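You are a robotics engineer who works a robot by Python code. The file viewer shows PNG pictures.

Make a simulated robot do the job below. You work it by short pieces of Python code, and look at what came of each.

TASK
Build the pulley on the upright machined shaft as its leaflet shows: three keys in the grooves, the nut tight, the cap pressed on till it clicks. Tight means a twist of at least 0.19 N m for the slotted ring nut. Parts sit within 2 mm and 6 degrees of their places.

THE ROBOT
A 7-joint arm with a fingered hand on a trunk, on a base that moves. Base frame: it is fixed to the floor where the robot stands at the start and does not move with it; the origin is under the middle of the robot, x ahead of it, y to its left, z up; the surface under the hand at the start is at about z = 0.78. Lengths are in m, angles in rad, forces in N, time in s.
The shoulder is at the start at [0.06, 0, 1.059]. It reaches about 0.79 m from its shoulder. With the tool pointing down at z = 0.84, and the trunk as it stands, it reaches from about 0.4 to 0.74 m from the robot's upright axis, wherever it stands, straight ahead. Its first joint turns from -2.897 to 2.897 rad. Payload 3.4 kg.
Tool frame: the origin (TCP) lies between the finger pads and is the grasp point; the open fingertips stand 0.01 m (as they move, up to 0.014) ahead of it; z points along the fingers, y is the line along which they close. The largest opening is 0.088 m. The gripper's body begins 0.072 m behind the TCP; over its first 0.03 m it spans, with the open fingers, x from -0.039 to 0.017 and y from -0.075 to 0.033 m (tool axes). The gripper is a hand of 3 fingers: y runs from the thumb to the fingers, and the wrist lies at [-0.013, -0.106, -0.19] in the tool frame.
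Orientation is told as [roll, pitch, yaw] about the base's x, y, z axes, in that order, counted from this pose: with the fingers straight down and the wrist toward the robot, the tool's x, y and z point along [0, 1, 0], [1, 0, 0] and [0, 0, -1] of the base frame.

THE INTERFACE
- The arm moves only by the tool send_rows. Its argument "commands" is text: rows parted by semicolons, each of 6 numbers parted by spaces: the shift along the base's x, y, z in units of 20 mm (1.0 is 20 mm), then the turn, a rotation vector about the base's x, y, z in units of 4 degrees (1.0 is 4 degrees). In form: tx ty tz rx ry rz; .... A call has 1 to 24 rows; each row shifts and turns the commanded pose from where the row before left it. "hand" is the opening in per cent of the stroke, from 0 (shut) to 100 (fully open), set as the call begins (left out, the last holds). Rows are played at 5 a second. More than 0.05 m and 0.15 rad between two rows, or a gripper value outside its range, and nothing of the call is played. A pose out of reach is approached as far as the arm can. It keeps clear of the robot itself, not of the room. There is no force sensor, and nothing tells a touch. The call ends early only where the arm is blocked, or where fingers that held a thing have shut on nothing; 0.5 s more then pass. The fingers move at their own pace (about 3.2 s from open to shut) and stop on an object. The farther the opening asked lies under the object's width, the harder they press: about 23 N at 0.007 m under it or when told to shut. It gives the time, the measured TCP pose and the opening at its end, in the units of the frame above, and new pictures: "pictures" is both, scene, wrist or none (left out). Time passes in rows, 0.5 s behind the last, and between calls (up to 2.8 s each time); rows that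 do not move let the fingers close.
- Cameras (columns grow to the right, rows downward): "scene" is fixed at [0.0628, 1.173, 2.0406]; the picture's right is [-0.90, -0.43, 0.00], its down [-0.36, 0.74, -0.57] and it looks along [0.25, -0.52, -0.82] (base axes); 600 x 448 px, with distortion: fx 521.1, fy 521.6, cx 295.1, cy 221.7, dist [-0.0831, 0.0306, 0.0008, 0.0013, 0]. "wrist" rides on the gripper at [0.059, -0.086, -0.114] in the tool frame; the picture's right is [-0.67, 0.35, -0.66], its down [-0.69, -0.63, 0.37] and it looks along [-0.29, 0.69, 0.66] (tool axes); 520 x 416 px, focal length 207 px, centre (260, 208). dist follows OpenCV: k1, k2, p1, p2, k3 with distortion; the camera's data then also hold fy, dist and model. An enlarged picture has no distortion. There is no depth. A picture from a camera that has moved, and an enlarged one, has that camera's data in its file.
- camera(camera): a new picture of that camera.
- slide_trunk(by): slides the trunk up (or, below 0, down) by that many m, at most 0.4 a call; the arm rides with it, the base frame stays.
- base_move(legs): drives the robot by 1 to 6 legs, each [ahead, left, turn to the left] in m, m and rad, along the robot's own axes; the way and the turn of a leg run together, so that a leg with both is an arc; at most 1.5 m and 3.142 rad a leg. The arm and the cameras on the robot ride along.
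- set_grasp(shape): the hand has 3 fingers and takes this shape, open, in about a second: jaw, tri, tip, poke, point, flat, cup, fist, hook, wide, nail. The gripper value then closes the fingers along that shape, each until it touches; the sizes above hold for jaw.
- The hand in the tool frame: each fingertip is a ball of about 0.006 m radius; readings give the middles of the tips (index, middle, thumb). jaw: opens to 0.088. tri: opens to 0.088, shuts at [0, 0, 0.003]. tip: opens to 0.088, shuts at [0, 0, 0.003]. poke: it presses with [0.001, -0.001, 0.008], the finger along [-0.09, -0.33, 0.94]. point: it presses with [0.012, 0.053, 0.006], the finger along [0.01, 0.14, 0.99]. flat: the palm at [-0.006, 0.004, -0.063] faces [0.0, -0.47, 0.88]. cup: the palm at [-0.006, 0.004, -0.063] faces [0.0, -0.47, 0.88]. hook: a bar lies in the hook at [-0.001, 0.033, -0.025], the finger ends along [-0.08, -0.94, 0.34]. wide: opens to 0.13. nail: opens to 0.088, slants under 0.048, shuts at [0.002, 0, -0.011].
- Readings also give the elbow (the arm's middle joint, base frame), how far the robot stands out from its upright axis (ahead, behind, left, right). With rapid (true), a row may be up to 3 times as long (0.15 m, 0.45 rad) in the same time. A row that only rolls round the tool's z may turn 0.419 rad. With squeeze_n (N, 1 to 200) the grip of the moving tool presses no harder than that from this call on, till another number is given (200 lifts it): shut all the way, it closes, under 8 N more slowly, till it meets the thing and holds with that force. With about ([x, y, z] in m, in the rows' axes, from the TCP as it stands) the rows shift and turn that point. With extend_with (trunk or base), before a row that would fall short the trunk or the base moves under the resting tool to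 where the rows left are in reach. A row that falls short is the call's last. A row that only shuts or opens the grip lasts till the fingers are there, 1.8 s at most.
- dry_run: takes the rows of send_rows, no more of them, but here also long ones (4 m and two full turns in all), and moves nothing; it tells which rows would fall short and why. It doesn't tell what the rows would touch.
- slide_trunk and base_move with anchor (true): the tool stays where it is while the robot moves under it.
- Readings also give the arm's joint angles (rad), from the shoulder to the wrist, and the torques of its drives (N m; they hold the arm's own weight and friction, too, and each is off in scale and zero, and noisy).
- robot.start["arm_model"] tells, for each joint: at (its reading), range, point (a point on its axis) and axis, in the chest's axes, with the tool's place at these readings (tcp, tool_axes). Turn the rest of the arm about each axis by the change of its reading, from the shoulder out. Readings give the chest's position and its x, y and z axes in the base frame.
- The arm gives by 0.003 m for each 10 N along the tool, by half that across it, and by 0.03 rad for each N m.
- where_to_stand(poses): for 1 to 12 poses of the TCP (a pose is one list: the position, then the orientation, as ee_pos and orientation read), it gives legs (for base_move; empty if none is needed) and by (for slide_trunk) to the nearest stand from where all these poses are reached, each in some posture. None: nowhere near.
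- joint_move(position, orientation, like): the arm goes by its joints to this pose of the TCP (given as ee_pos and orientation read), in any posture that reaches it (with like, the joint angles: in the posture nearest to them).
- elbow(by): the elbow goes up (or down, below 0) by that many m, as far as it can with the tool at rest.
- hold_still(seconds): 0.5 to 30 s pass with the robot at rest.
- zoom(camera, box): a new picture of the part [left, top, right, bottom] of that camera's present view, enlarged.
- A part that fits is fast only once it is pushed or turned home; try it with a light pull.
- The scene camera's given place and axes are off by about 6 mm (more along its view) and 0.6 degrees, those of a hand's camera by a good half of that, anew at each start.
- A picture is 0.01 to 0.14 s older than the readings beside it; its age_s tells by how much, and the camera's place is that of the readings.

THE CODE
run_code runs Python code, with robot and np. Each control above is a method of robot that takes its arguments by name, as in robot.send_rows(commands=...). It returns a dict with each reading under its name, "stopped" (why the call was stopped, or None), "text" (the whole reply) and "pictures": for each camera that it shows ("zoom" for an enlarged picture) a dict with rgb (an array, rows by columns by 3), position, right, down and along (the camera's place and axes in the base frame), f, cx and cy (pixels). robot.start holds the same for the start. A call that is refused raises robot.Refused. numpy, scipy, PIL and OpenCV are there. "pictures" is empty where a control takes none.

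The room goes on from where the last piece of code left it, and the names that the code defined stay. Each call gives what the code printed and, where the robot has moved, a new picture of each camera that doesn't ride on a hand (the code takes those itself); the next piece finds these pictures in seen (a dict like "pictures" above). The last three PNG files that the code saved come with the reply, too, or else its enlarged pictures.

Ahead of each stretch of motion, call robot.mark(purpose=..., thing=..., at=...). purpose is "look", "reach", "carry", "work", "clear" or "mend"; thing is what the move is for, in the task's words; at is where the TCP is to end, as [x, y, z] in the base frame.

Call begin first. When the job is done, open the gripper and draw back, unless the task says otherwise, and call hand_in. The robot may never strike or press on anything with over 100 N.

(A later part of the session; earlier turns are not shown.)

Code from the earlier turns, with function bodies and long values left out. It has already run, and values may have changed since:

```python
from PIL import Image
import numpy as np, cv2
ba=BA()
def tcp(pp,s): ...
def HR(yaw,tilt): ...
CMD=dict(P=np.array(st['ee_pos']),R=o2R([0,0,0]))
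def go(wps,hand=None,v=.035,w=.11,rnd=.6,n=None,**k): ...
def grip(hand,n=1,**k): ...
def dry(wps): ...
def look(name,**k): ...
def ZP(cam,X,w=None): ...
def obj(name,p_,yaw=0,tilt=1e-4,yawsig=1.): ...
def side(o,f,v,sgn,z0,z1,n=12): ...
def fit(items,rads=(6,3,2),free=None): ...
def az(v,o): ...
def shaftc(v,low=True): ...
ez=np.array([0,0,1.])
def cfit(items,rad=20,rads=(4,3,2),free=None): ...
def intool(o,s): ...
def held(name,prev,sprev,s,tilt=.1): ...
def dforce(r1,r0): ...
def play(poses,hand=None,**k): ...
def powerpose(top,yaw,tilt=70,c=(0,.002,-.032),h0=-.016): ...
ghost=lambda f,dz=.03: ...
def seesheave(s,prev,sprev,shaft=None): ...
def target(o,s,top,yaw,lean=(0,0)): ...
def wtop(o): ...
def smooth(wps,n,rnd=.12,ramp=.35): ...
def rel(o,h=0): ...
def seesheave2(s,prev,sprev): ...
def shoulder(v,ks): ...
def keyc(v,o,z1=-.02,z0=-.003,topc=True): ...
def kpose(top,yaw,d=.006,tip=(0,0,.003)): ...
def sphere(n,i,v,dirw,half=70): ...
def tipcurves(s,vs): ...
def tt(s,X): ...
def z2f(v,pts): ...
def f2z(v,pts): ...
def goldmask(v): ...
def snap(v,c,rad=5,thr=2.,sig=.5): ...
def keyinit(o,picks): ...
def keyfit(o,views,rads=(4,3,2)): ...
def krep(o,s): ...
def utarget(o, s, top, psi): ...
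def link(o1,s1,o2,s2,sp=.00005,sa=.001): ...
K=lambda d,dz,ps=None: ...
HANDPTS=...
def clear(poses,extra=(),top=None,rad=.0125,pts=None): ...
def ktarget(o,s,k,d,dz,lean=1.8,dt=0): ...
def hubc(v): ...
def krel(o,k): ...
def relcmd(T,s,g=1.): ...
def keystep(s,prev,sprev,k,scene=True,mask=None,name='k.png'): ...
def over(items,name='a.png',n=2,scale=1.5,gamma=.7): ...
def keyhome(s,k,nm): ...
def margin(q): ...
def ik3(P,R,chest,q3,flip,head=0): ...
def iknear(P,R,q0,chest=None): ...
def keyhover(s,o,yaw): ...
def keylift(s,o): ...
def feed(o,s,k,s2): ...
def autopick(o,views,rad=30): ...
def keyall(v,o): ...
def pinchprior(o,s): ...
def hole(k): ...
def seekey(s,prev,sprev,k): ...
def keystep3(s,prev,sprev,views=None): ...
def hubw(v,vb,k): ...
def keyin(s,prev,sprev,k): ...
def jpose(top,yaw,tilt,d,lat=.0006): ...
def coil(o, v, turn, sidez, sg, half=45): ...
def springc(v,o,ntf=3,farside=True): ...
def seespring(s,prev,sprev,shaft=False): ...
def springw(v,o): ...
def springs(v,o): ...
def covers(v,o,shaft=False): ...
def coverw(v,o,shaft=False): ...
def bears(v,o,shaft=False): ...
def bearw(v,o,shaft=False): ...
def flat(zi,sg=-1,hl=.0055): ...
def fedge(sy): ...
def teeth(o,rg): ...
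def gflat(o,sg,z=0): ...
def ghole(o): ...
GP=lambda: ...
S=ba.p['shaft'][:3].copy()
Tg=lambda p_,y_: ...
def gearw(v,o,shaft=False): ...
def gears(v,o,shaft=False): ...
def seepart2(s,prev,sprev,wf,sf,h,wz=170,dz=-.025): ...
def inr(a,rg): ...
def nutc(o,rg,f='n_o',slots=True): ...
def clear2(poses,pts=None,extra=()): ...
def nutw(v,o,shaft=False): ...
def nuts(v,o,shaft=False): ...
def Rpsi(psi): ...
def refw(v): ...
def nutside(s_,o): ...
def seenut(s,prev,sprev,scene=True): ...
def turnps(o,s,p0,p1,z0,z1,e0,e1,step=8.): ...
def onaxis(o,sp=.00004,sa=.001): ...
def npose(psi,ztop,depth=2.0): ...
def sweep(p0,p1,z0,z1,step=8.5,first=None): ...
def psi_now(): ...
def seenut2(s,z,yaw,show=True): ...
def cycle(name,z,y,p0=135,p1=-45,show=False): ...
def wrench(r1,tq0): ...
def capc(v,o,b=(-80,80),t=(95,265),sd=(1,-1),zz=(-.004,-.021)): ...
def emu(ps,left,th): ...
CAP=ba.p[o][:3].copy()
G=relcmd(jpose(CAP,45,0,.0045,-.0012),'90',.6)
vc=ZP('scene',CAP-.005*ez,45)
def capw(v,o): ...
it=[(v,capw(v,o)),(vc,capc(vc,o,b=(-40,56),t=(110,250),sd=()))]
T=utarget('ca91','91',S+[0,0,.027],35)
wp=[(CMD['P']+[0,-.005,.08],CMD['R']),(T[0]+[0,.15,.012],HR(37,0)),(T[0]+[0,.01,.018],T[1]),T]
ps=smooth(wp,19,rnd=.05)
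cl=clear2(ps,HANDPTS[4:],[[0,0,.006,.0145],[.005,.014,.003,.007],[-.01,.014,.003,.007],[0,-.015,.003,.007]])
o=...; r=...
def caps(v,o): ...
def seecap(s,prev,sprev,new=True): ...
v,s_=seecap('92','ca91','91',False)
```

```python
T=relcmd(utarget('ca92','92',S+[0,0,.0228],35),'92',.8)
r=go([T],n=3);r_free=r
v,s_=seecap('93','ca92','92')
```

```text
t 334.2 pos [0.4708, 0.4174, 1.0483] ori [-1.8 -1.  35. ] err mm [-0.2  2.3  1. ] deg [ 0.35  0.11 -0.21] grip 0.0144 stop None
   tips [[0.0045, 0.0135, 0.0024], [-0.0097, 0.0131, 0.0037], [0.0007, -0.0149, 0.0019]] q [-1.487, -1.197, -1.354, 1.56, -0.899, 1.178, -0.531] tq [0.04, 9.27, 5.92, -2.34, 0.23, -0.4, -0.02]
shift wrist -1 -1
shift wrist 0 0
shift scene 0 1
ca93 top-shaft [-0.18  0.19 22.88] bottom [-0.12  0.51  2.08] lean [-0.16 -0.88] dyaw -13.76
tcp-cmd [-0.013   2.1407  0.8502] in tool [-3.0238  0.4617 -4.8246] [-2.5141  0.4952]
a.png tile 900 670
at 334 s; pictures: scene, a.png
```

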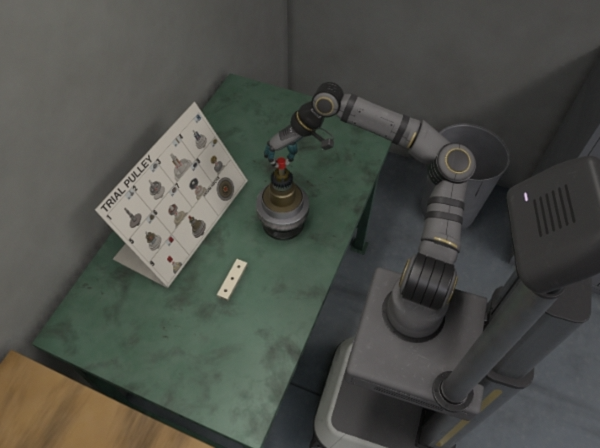

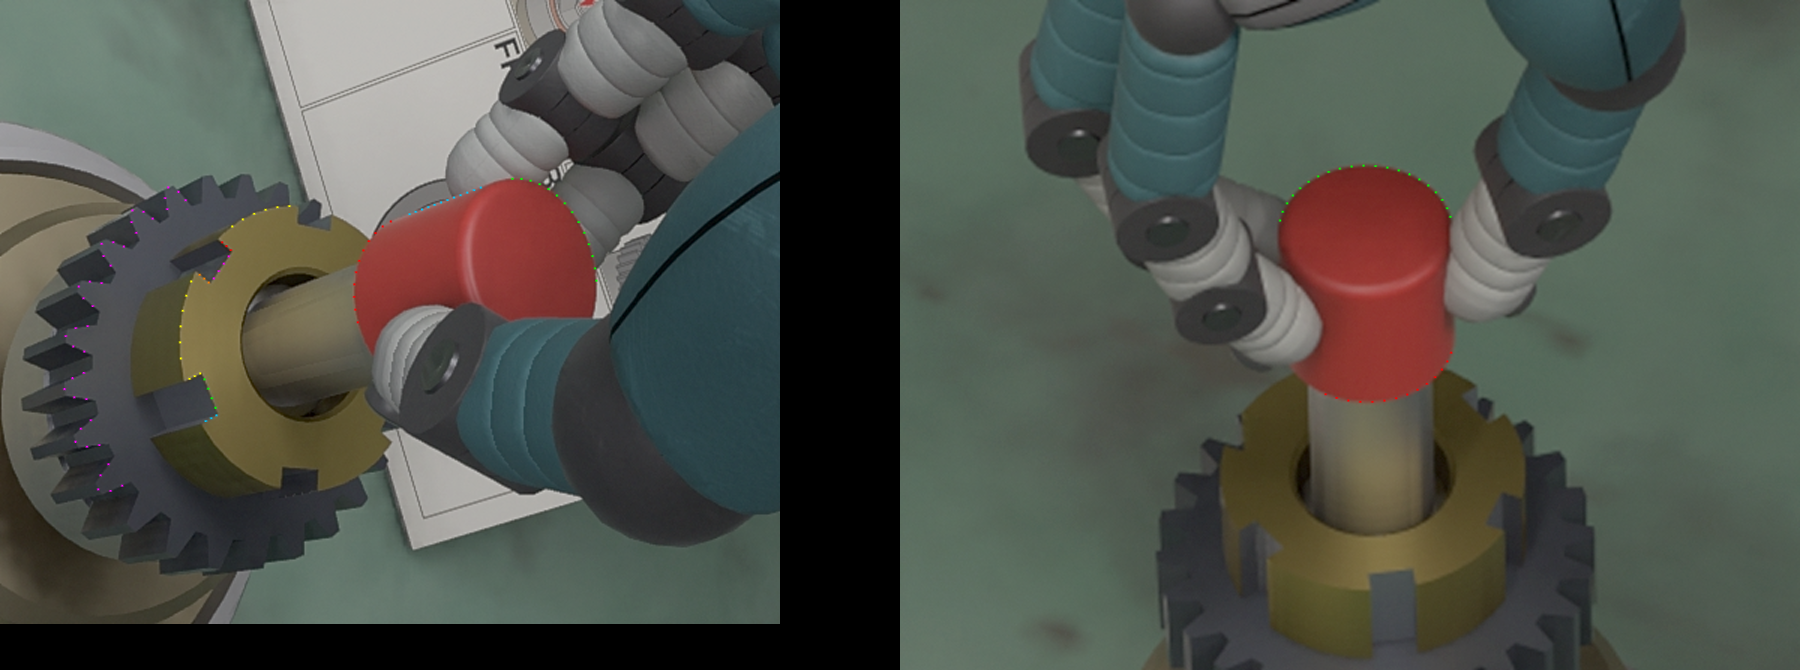

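```python
T=relcmd(utarget('ca93','93',S+[0,0,.0158],35),'93',.9)
r=play([(T[0]+.005*ez,T[1]),(T[0]+.0025*ez,T[1]),T]);F=dforce(r,r_free);print(F)
if F[2]<4:
    r=go([(CMD['P']-.007*ez,None)],n=3,hand=0,squeeze_n=200);F=dforce(r,r_free);print(F)
v,s_=seecap('94','ca93','93')
```

```text
t 335.1 pos [0.4708, 0.4171, 1.0409] ori [-2.9 -0.3 34.9] err mm [-0.4  2.1  0.7] deg [-0.12 -0.06 -0.4 ] grip 0.0144 stop None
   tips [[0.0045, 0.0135, 0.0024], [-0.0097, 0.0131, 0.0037], [-0.0013, -0.0144, 0.0022]] q [-1.482, -1.196, -1.368, 1.581, -0.916, 1.159, -0.529] tq [0.34, 8.95, 5.72, -2.02, 0.09, -0.49, -0.04]
[-0.6  0.3  0.9]
t 335.9 pos [0.4719, 0.4174, 1.0347] ori [-2.7 -0.3 35. ] err mm [0.7 2.4 1.5] deg [ 0.1   0.02 -0.34] grip 0.0134 stop None
   tips [[0.004, 0.0128, 0.003], [-0.0094, 0.0131, 0.0041], [-0.0013, -0.0144, 0.0022]] q [-1.478, -1.204, -1.379, 1.593, -0.922, 1.145, -0.531] tq [0.17, 9.11, 5.31, -2.85, -0.22, -0.66, -0.13]
[-2.   1.7  1.5]
shift wrist 3 -3
shift wrist 1 1
shift scene 0 -1
ca94 top-shaft [ 0.3  -0.41  9.49] bottom [ -0.11  -0.18 -11.3 ] lean [ 1.13 -0.64] dyaw -13.77
tcp-cmd [-0.1738  2.0296  1.666 ] in tool [-3.622   0.5467 -4.6813] [-3.8825  1.0142]
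a.png tile 900 670
at 336 s; pictures: scene, a.png
```

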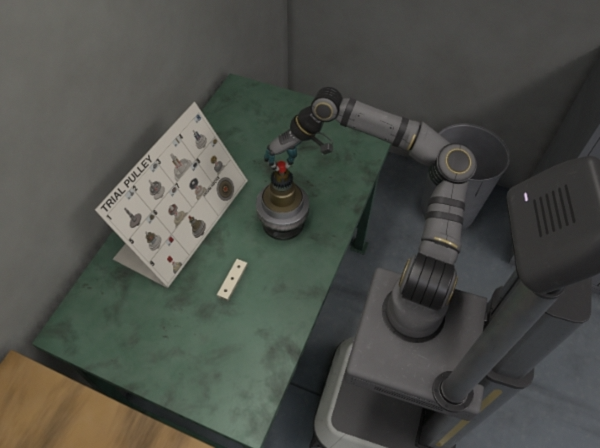

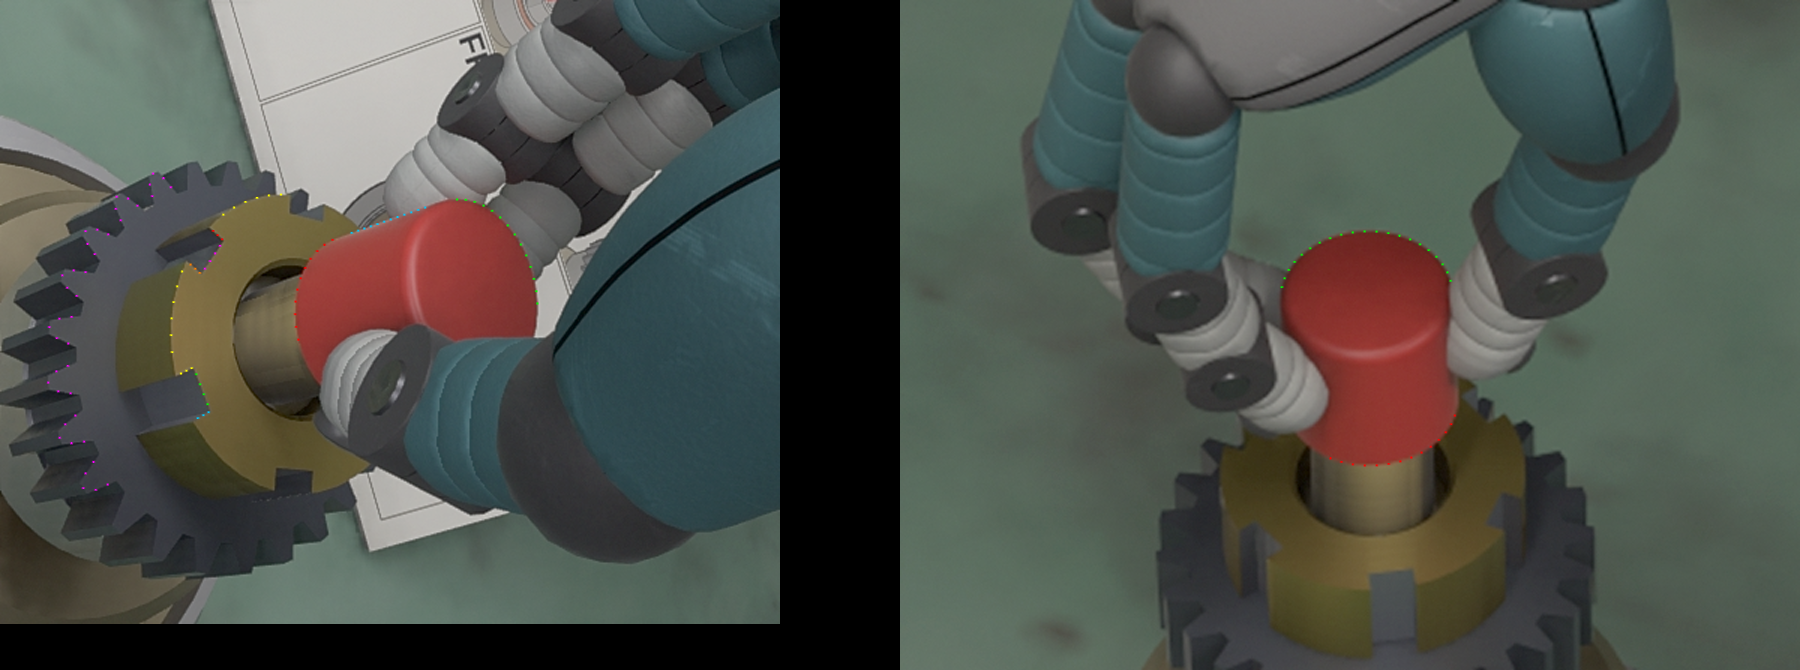

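```python
cnt2=[0]
def capz(z):
    cnt2[0]+=1;o='cz%d'%cnt2[0];obj(o,S+[0,0,z/1000],0,.1);onaxis(o,.00008,.003);s_=ZP('scene',S-.005*ez,40)
    it=[(s_,caps(s_,o))];cfit(it,30,(4,3,2),[o]);return (ba.p[o][2]-ba.p['shaft'][2])*1000,it
robot.mark(purpose='work',thing='cap',at=(CMD['P']-.010*ez).tolist())
zc=9.5;HIST=[]
for dz in (.005,.003,.003,.003):
    r=go([(CMD['P']+[-.0001,.0001,-dz],None)],n=2);F=dforce(r,r_free)
    zc,it=capz(zc-dz*500);HIST.append((CMD['P'][2],r['ee_pos'][2],F[2],zc));print('>>>',F,'cap top',round(zc,2),'tcp',round((r['ee_pos'][2]-S[2])*1000,1))
    if F[2]>11: break
v,s_=seecap('95','ca94','94')
```

```text
t 336.9 pos [0.4697, 0.4174, 1.0283] ori [-2.8 -0.3 35. ] err mm [-1.4  2.3  0.1] deg [ 0.   -0.04 -0.34] grip 0.0124 stop None
   tips [[0.0073, 0.0108, 0.0027], [-0.0091, 0.0139, 0.003], [-0.0011, -0.0128, 0.0019]] q [-1.471, -1.211, -1.386, 1.609, -0.927, 1.133, -0.531] tq [0.6, 9.87, 5.76, -2.89, -0.29, -0.68, -0.07]
shift scene 0 9
>>> [-1.3  2.   0.2] cap top 4.56 tcp -1.8
t 337.6 pos [0.4695, 0.4188, 1.0282] ori [-2.9 -0.5 35.1] err mm [-1.5  3.6  3. ] deg [-0.02 -0.2  -0.17] grip 0.0132 stop None
   tips [[0.0028, 0.0111, 0.0023], [-0.0086, 0.0129, 0.0025], [0.0023, -0.0128, 0.0012]] q [-1.47, -1.211, -1.388, 1.613, -0.929, 1.127, -0.531] tq [1.22, 8.04, 3.18, -2.0, -0.62, -0.02, -0.06]
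shift scene 1 -5
>>> [-0.5  2.3  6.3] cap top 4.36 tcp -1.9
t 338.4 pos [0.4712, 0.4186, 1.0274] ori [-2.9 -0.5 35. ] err mm [0.3 3.3 5.2] deg [-0.02 -0.2  -0.28] grip 0.0134 stop None
   tips [[0.0028, 0.0111, 0.0023], [-0.0108, 0.0126, 0.0028], [0.0008, -0.0132, 0.002]] q [-1.464, -1.189, -1.407, 1.62, -0.901, 1.107, -0.543] tq [1.03, 8.1, 1.82, -1.91, -0.65, 0.55, -0.16]
shift scene 1 0
>>> [0.8 2.4 8.8] cap top 2.84 tcp -2.7
t 339.0 pos [0.471, 0.4187, 1.0269] ori [-2.9 -0.6 35. ] err mm [0.2 3.3 7.7] deg [ 0.04 -0.3  -0.28] grip 0.0134 stop None
   tips [[0.0028, 0.0111, 0.0023], [-0.0108, 0.0126, 0.0028], [0.0008, -0.0132, 0.002]] q [-1.463, -1.19, -1.408, 1.621, -0.902, 1.103, -0.543] tq [1.62, 6.89, 0.17, -1.02, -1.09, 0.62, -0.18]
shift scene 1 -6
>>> [-0.5  3.1 13.5] cap top 2.85 tcp -3.2
shift wrist 7 -2
shift wrist 14 3
shift scene -2 7
ca95 top-shaft [-0.05 -0.1   2.83] bottom [  0.03   0.1  -17.97] lean [-0.23 -0.53] dyaw -13.71
tcp-cmd [-0.8638  3.3212  6.8222] in tool [-5.3021  0.4167 -6.7674] [-3.2411  0.2502]
a.png tile 900 670
at 339 s; pictures: scene, a.png
```

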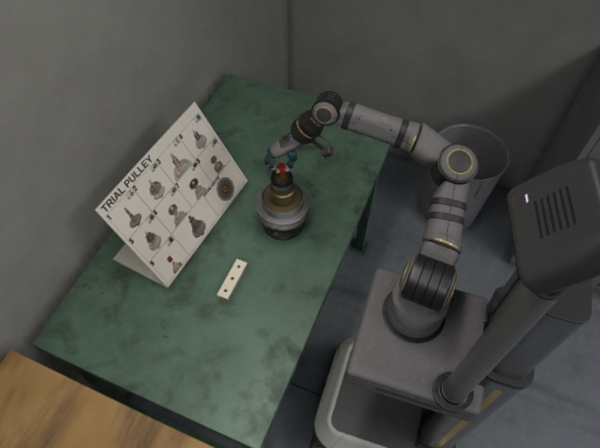

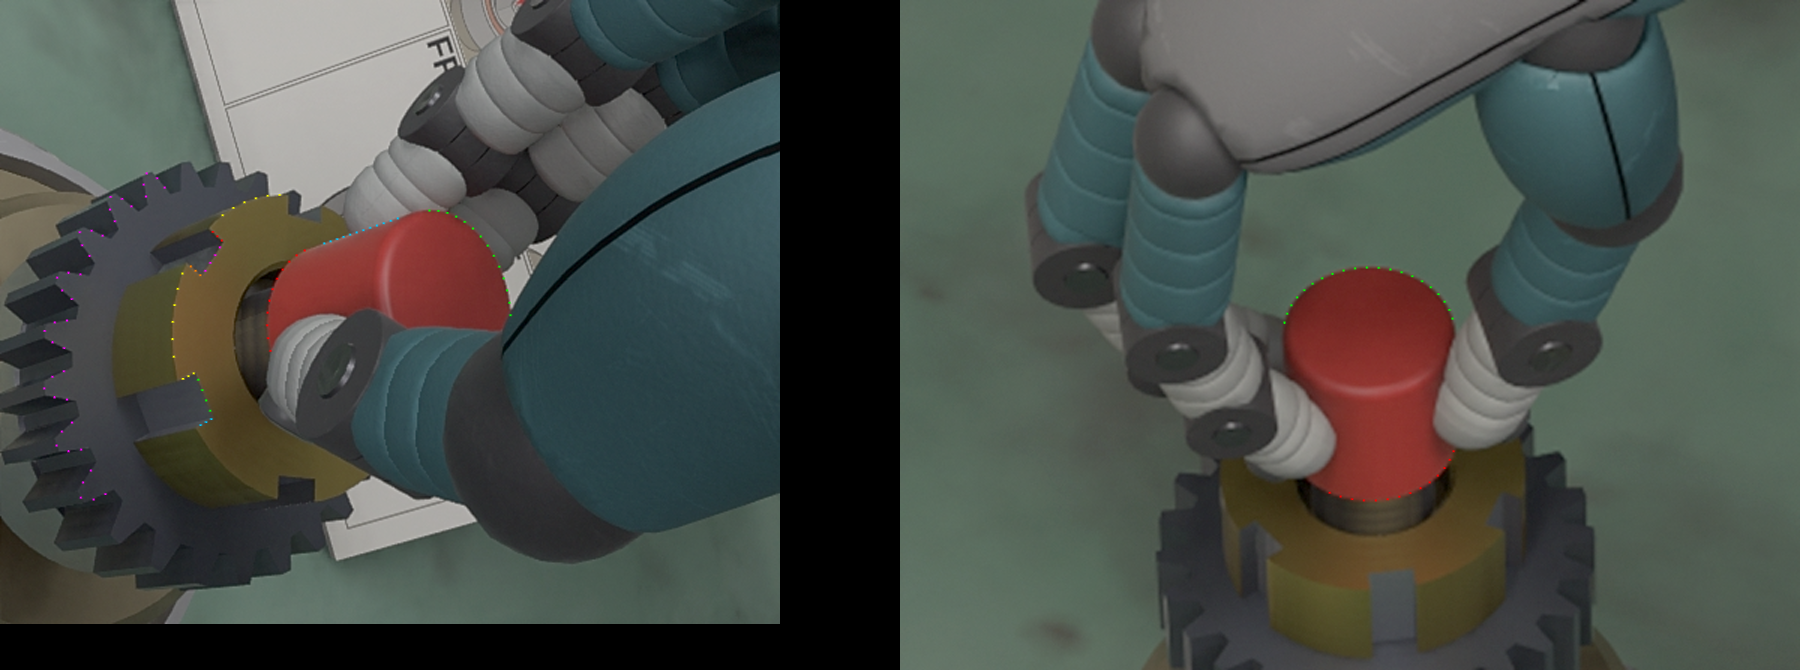

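```python
robot.mark(purpose='work',thing='cap',at=(CMD['P']+.008*ez).tolist())
r=go([(CMD['P']+.007*ez,None)],n=3);F=dforce(r,r_free);zc,it=capz(2.85);print('>>>',F,zc)
for i in range(2):
    if F[2]<-2.5 or zc>3.3: break
    r=go([(CMD['P']+.001*ez,None)],n=1);F=dforce(r,r_free);zc,it=capz(2.85);print('>>>',F,zc)
over(it,n=1)
```

```text
t 339.9 pos [0.4689, 0.4193, 1.0278] ori [-2.8 -0.3 35. ] err mm [-1.9  3.9  1.6] deg [-0.03  0.   -0.28] grip 0.0132 stop None
   tips [[0.0028, 0.0111, 0.0023], [-0.0107, 0.014, 0.0031], [-0.0004, -0.0131, 0.0022]] q [-1.464, -1.185, -1.405, 1.616, -0.897, 1.112, -0.541] tq [0.6, 9.29, 4.77, -3.76, -0.58, -0.73, -0.21]
shift scene 1 0
>>> [-2.6  3.7  2. ] 2.8918715095962444
t 340.2 pos [0.4689, 0.4193, 1.0278] ori [-2.8 -0.3 35. ] err mm [-1.9  3.9  0.6] deg [-0.03  0.   -0.28] grip 0.0132 stop None
   tips [[0.0028, 0.0111, 0.0023], [-0.0107, 0.014, 0.0031], [-0.0004, -0.0131, 0.0022]] q [-1.464, -1.185, -1.407, 1.616, -0.897, 1.112, -0.541] tq [0.52, 9.65, 5.26, -3.83, -0.57, -0.73, -0.19]
shift scene 1 0
>>> [-2.2  3.5  0.9] 2.8990292696540187
t 340.5 pos [0.4689, 0.4193, 1.028] ori [-2.8 -0.3 35. ] err mm [-1.9  3.9 -0.2] deg [ 0.02  0.04 -0.28] grip 0.0131 stop None
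   tips [[0.0028, 0.0111, 0.0023], [-0.0107, 0.014, 0.0031], [-0.0004, -0.0131, 0.0022]] q [-1.466, -1.183, -1.407, 1.614, -0.895, 1.114, -0.541] tq [0.7, 9.94, 6.01, -4.29, -0.55, -0.94, -0.19]
shift scene 1 0
>>> [-2.3  4.  -1.1] 2.89977481989645
a.png tile 900 670
at 341 s; pictures: scene, a.png
```

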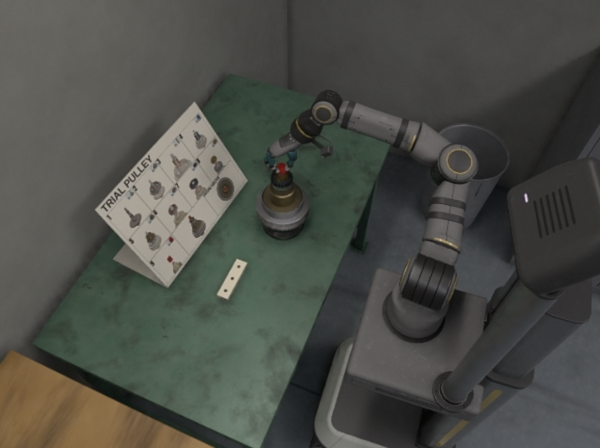

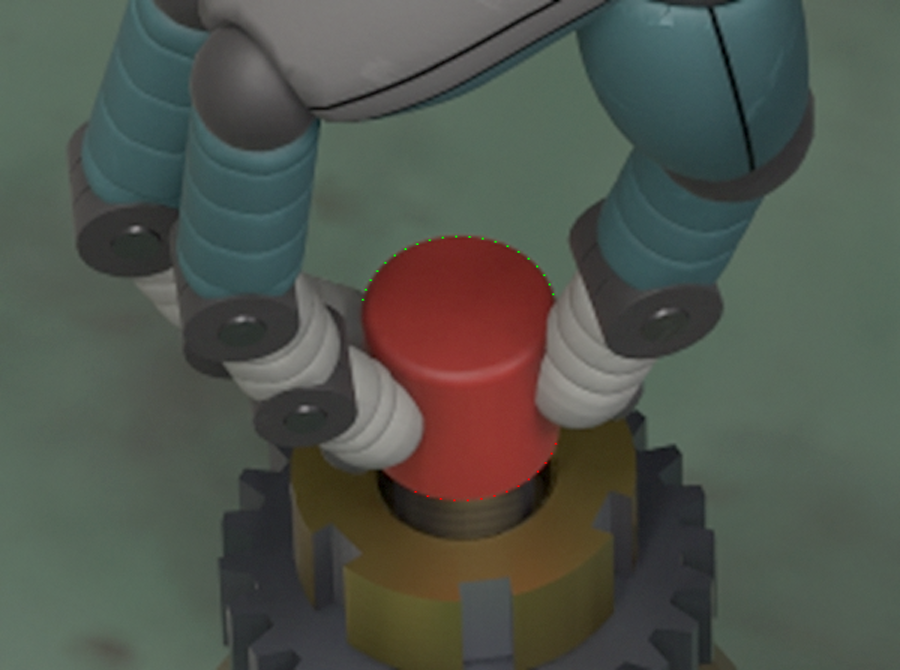

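```python
r=go([(CMD['P']+.002*ez,None)],n=1);F=dforce(r,r_free);zc,it=capz(2.85);print('>>>',F,zc)
if zc<3.3:
    Pb=CMD['P']+[-.07,.10,.10]
    ps=[(CMD['P'],CMD['R'])]+smooth([(CMD['P']+[0,.002,.045],CMD['R']),(Pb,HR(15,0))],9,rnd=.08)
    print(clear2(ps,HANDPTS[6:13],[[0.005, 0.034, 0.003, 0.011], [-0.009, 0.034, 0.003, 0.011], [0, -0.034, 0.002, 0.011]]))
    r=dry(ps)
    z3=robot.zoom(camera='scene',box=[178,212,218,242])['pictures']['zoom']
    Image.fromarray(z3['rgb']).rotate(-40,Image.BICUBIC,expand=True).resize((1100,1100),Image.LANCZOS).save('b.png')
```

```text
t 340.9 pos [0.4686, 0.4191, 1.0284] ori [-2.8 -0.2 35. ] err mm [-2.2  3.7 -1.8] deg [-0.05  0.13 -0.28] grip 0.0131 stop None
   tips [[0.0028, 0.0111, 0.0023], [-0.0107, 0.014, 0.0031], [-0.0004, -0.0131, 0.0022]] q [-1.466, -1.182, -1.405, 1.613, -0.894, 1.117, -0.541] tq [0.92, 10.64, 7.83, -5.25, -0.44, -1.44, -0.21]
shift scene 1 0
>>> [-2.6  4.7 -5.7] 2.9147488826850587
[(14, 7), (15, 7), (22, 7), (38, 8), (52, 8), (68, 8), (88, 8), (107, 8), (122, 8), (128, 8)]
every row is in reach
fingertips at the last pose, as now bent (base frame): [[0.411, 0.523, 1.128], [0.417, 0.511, 1.128], [0.388, 0.514, 1.129]]
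at 341 s; pictures: scene, b.png
```

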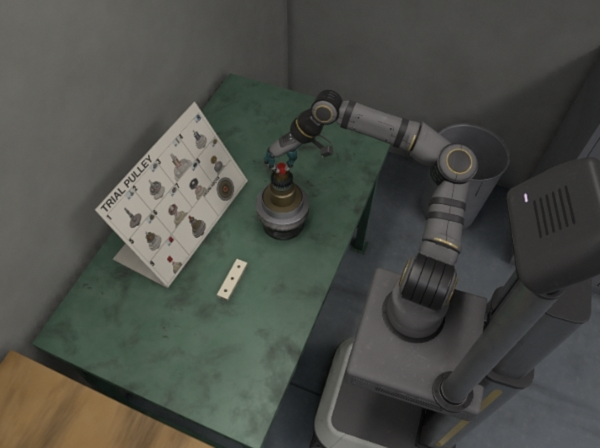

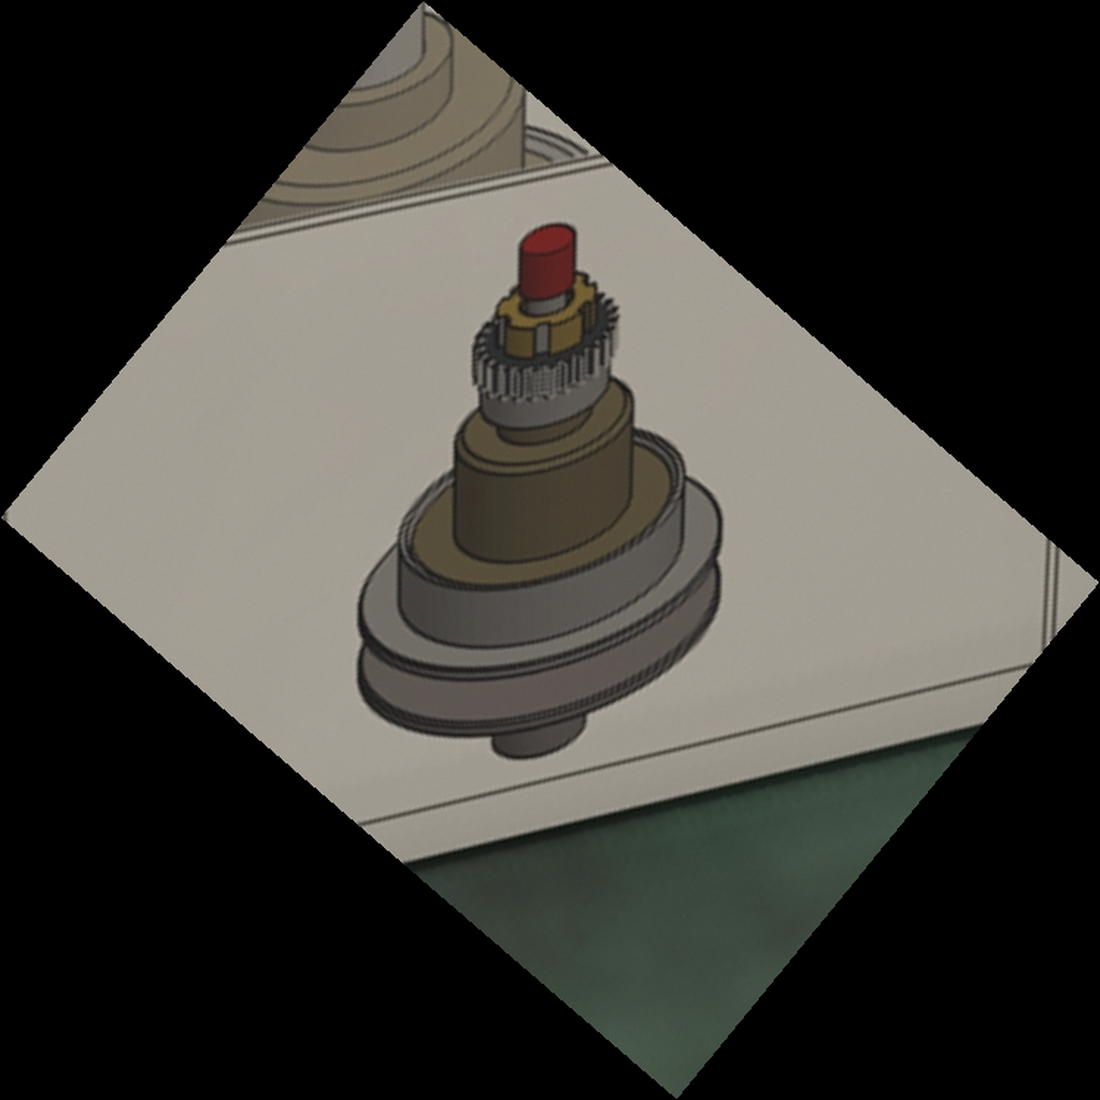

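```python
Pb=CMD['P']+[-.09,0,.10]
ps=[(CMD['P'],CMD['R'])]+smooth([(CMD['P']+[0,.002,.045],CMD['R']),(Pb,HR(25,0))],8,rnd=.08)
r=dry(ps)
if 'every row' in r['text']:
    robot.mark(purpose='clear',thing='cap',at=Pb.tolist())
    r=play(ps,hand=70)
    look('96',sig=(.001,.003))
    zc,it=capz(2.85);print('cap top',zc)
    o='nu96';ba.add(o,ba.p['nu89'].copy(),[.05]*3+[.1,.1,1]);onaxis(o)
    s_=ZP('scene',S-.028*ez,45);b=az(s_,o)
    ba.add('ge96',ba.p['ge71'].copy(),[.05]*3+[.1,.1,1]);onaxis('ge96',.0001,.003)
    it2=[(s_,nutc(o,((b-120,b+120),))+nutc(o,((b-55,b+55),),'n_ob',False)+[teeth('ge96',((b-100,b+100),))])];fit(it2,(4,3,2),[o,'ge96']);rel(o,.014);rel('ge96',.014);print(np.degrees(ba.p[o][5]))
    a1=ZP('scene',S-.11*ez,120);a2=ZP('wrist',S-.10*ez,200)
    over([(a1,[]),(a2,[])],scale=1.6);over(it+it2,'b.png')
    Image.fromarray(np.hstack([robot.start['pictures']['scene']['rgb'],robot.camera(camera='scene')['pictures']['scene']['rgb']])).resize((1920,717),Image.LANCZOS).save('c.png')
```

```text
every row is in reach
fingertips at the last pose, as now bent (base frame): [[0.39, 0.425, 1.128], [0.397, 0.414, 1.128], [0.369, 0.411, 1.129]]
t 344.4 pos [0.3798, 0.4176, 1.1316] ori [ 0.   0.1 25. ] err mm [-1.   2.2  1.4] deg [-0.02  0.05  0.04] grip 0.0637 stop None
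   tips [[0.0054, 0.0353, 0.0027], [-0.0091, 0.0368, 0.0036], [-0.0011, -0.0378, 0.0033]] q [-1.131, -1.051, -1.091, 1.723, -0.731, 1.29, -0.349] tq [0.01, 6.57, 4.7, -2.88, 0.23, -0.34, -0.06]
shift scene 1 0
cap top 2.938840025751288
nu96 top-shaft [ -0.02  -0.01 -25.28] bottom [ -0.02  -0.01 -39.28] lean [-0. -0.] dyaw -58.62
ge96 top-shaft [ -0.02  -0.01 -40.03] bottom [ -0.01  -0.01 -54.03] lean [-0.02 -0.01] dyaw 1.65
-55.00612049714771
a.png tile 960 715
b.png tile 900 670
at 344 s; pictures: scene, a.png, b.png, c.png
```

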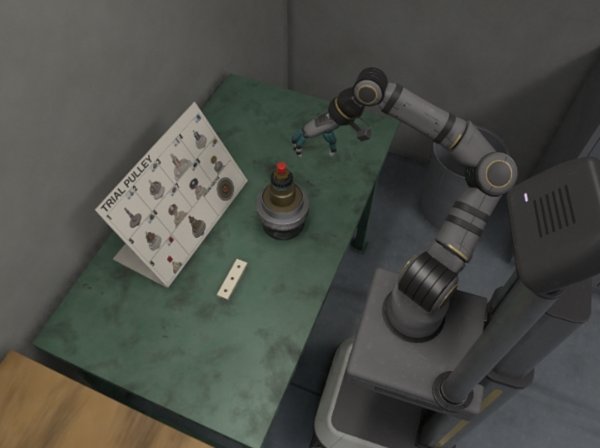

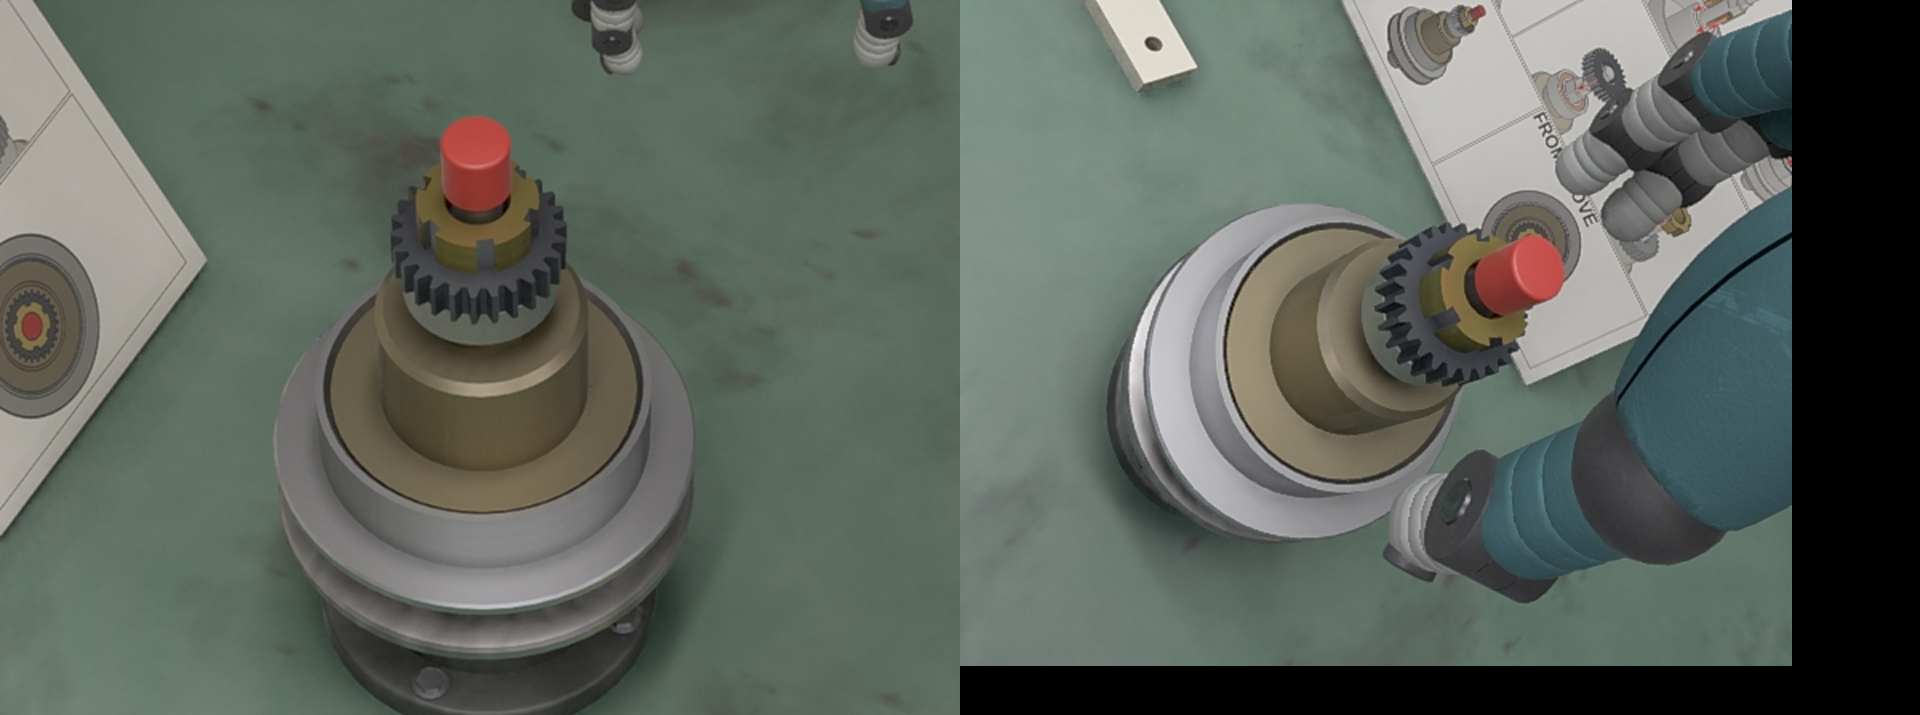

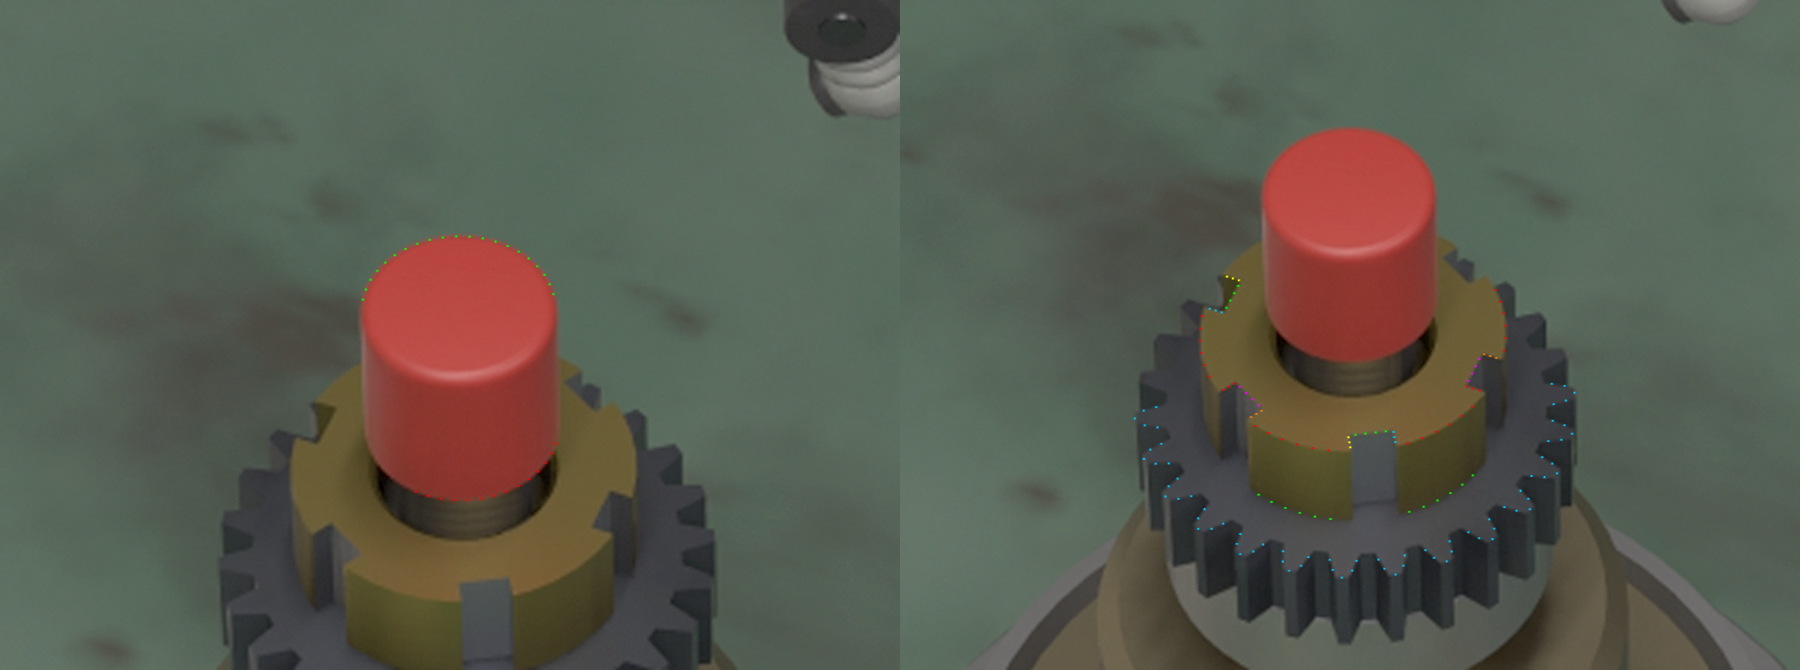

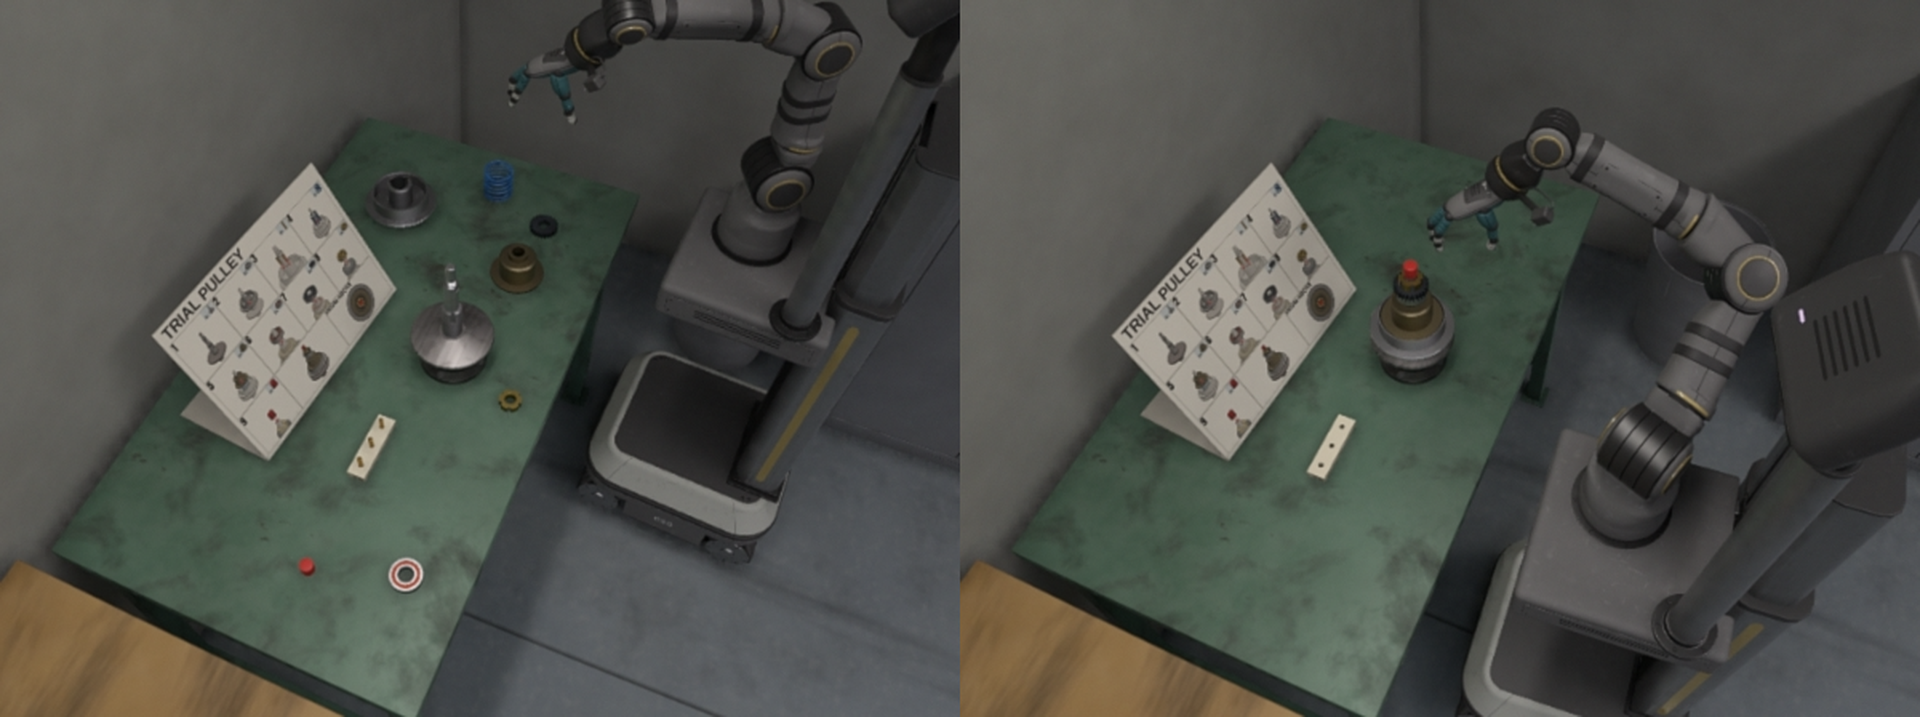

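Request:
hand_in()

```text
Handed in.
```

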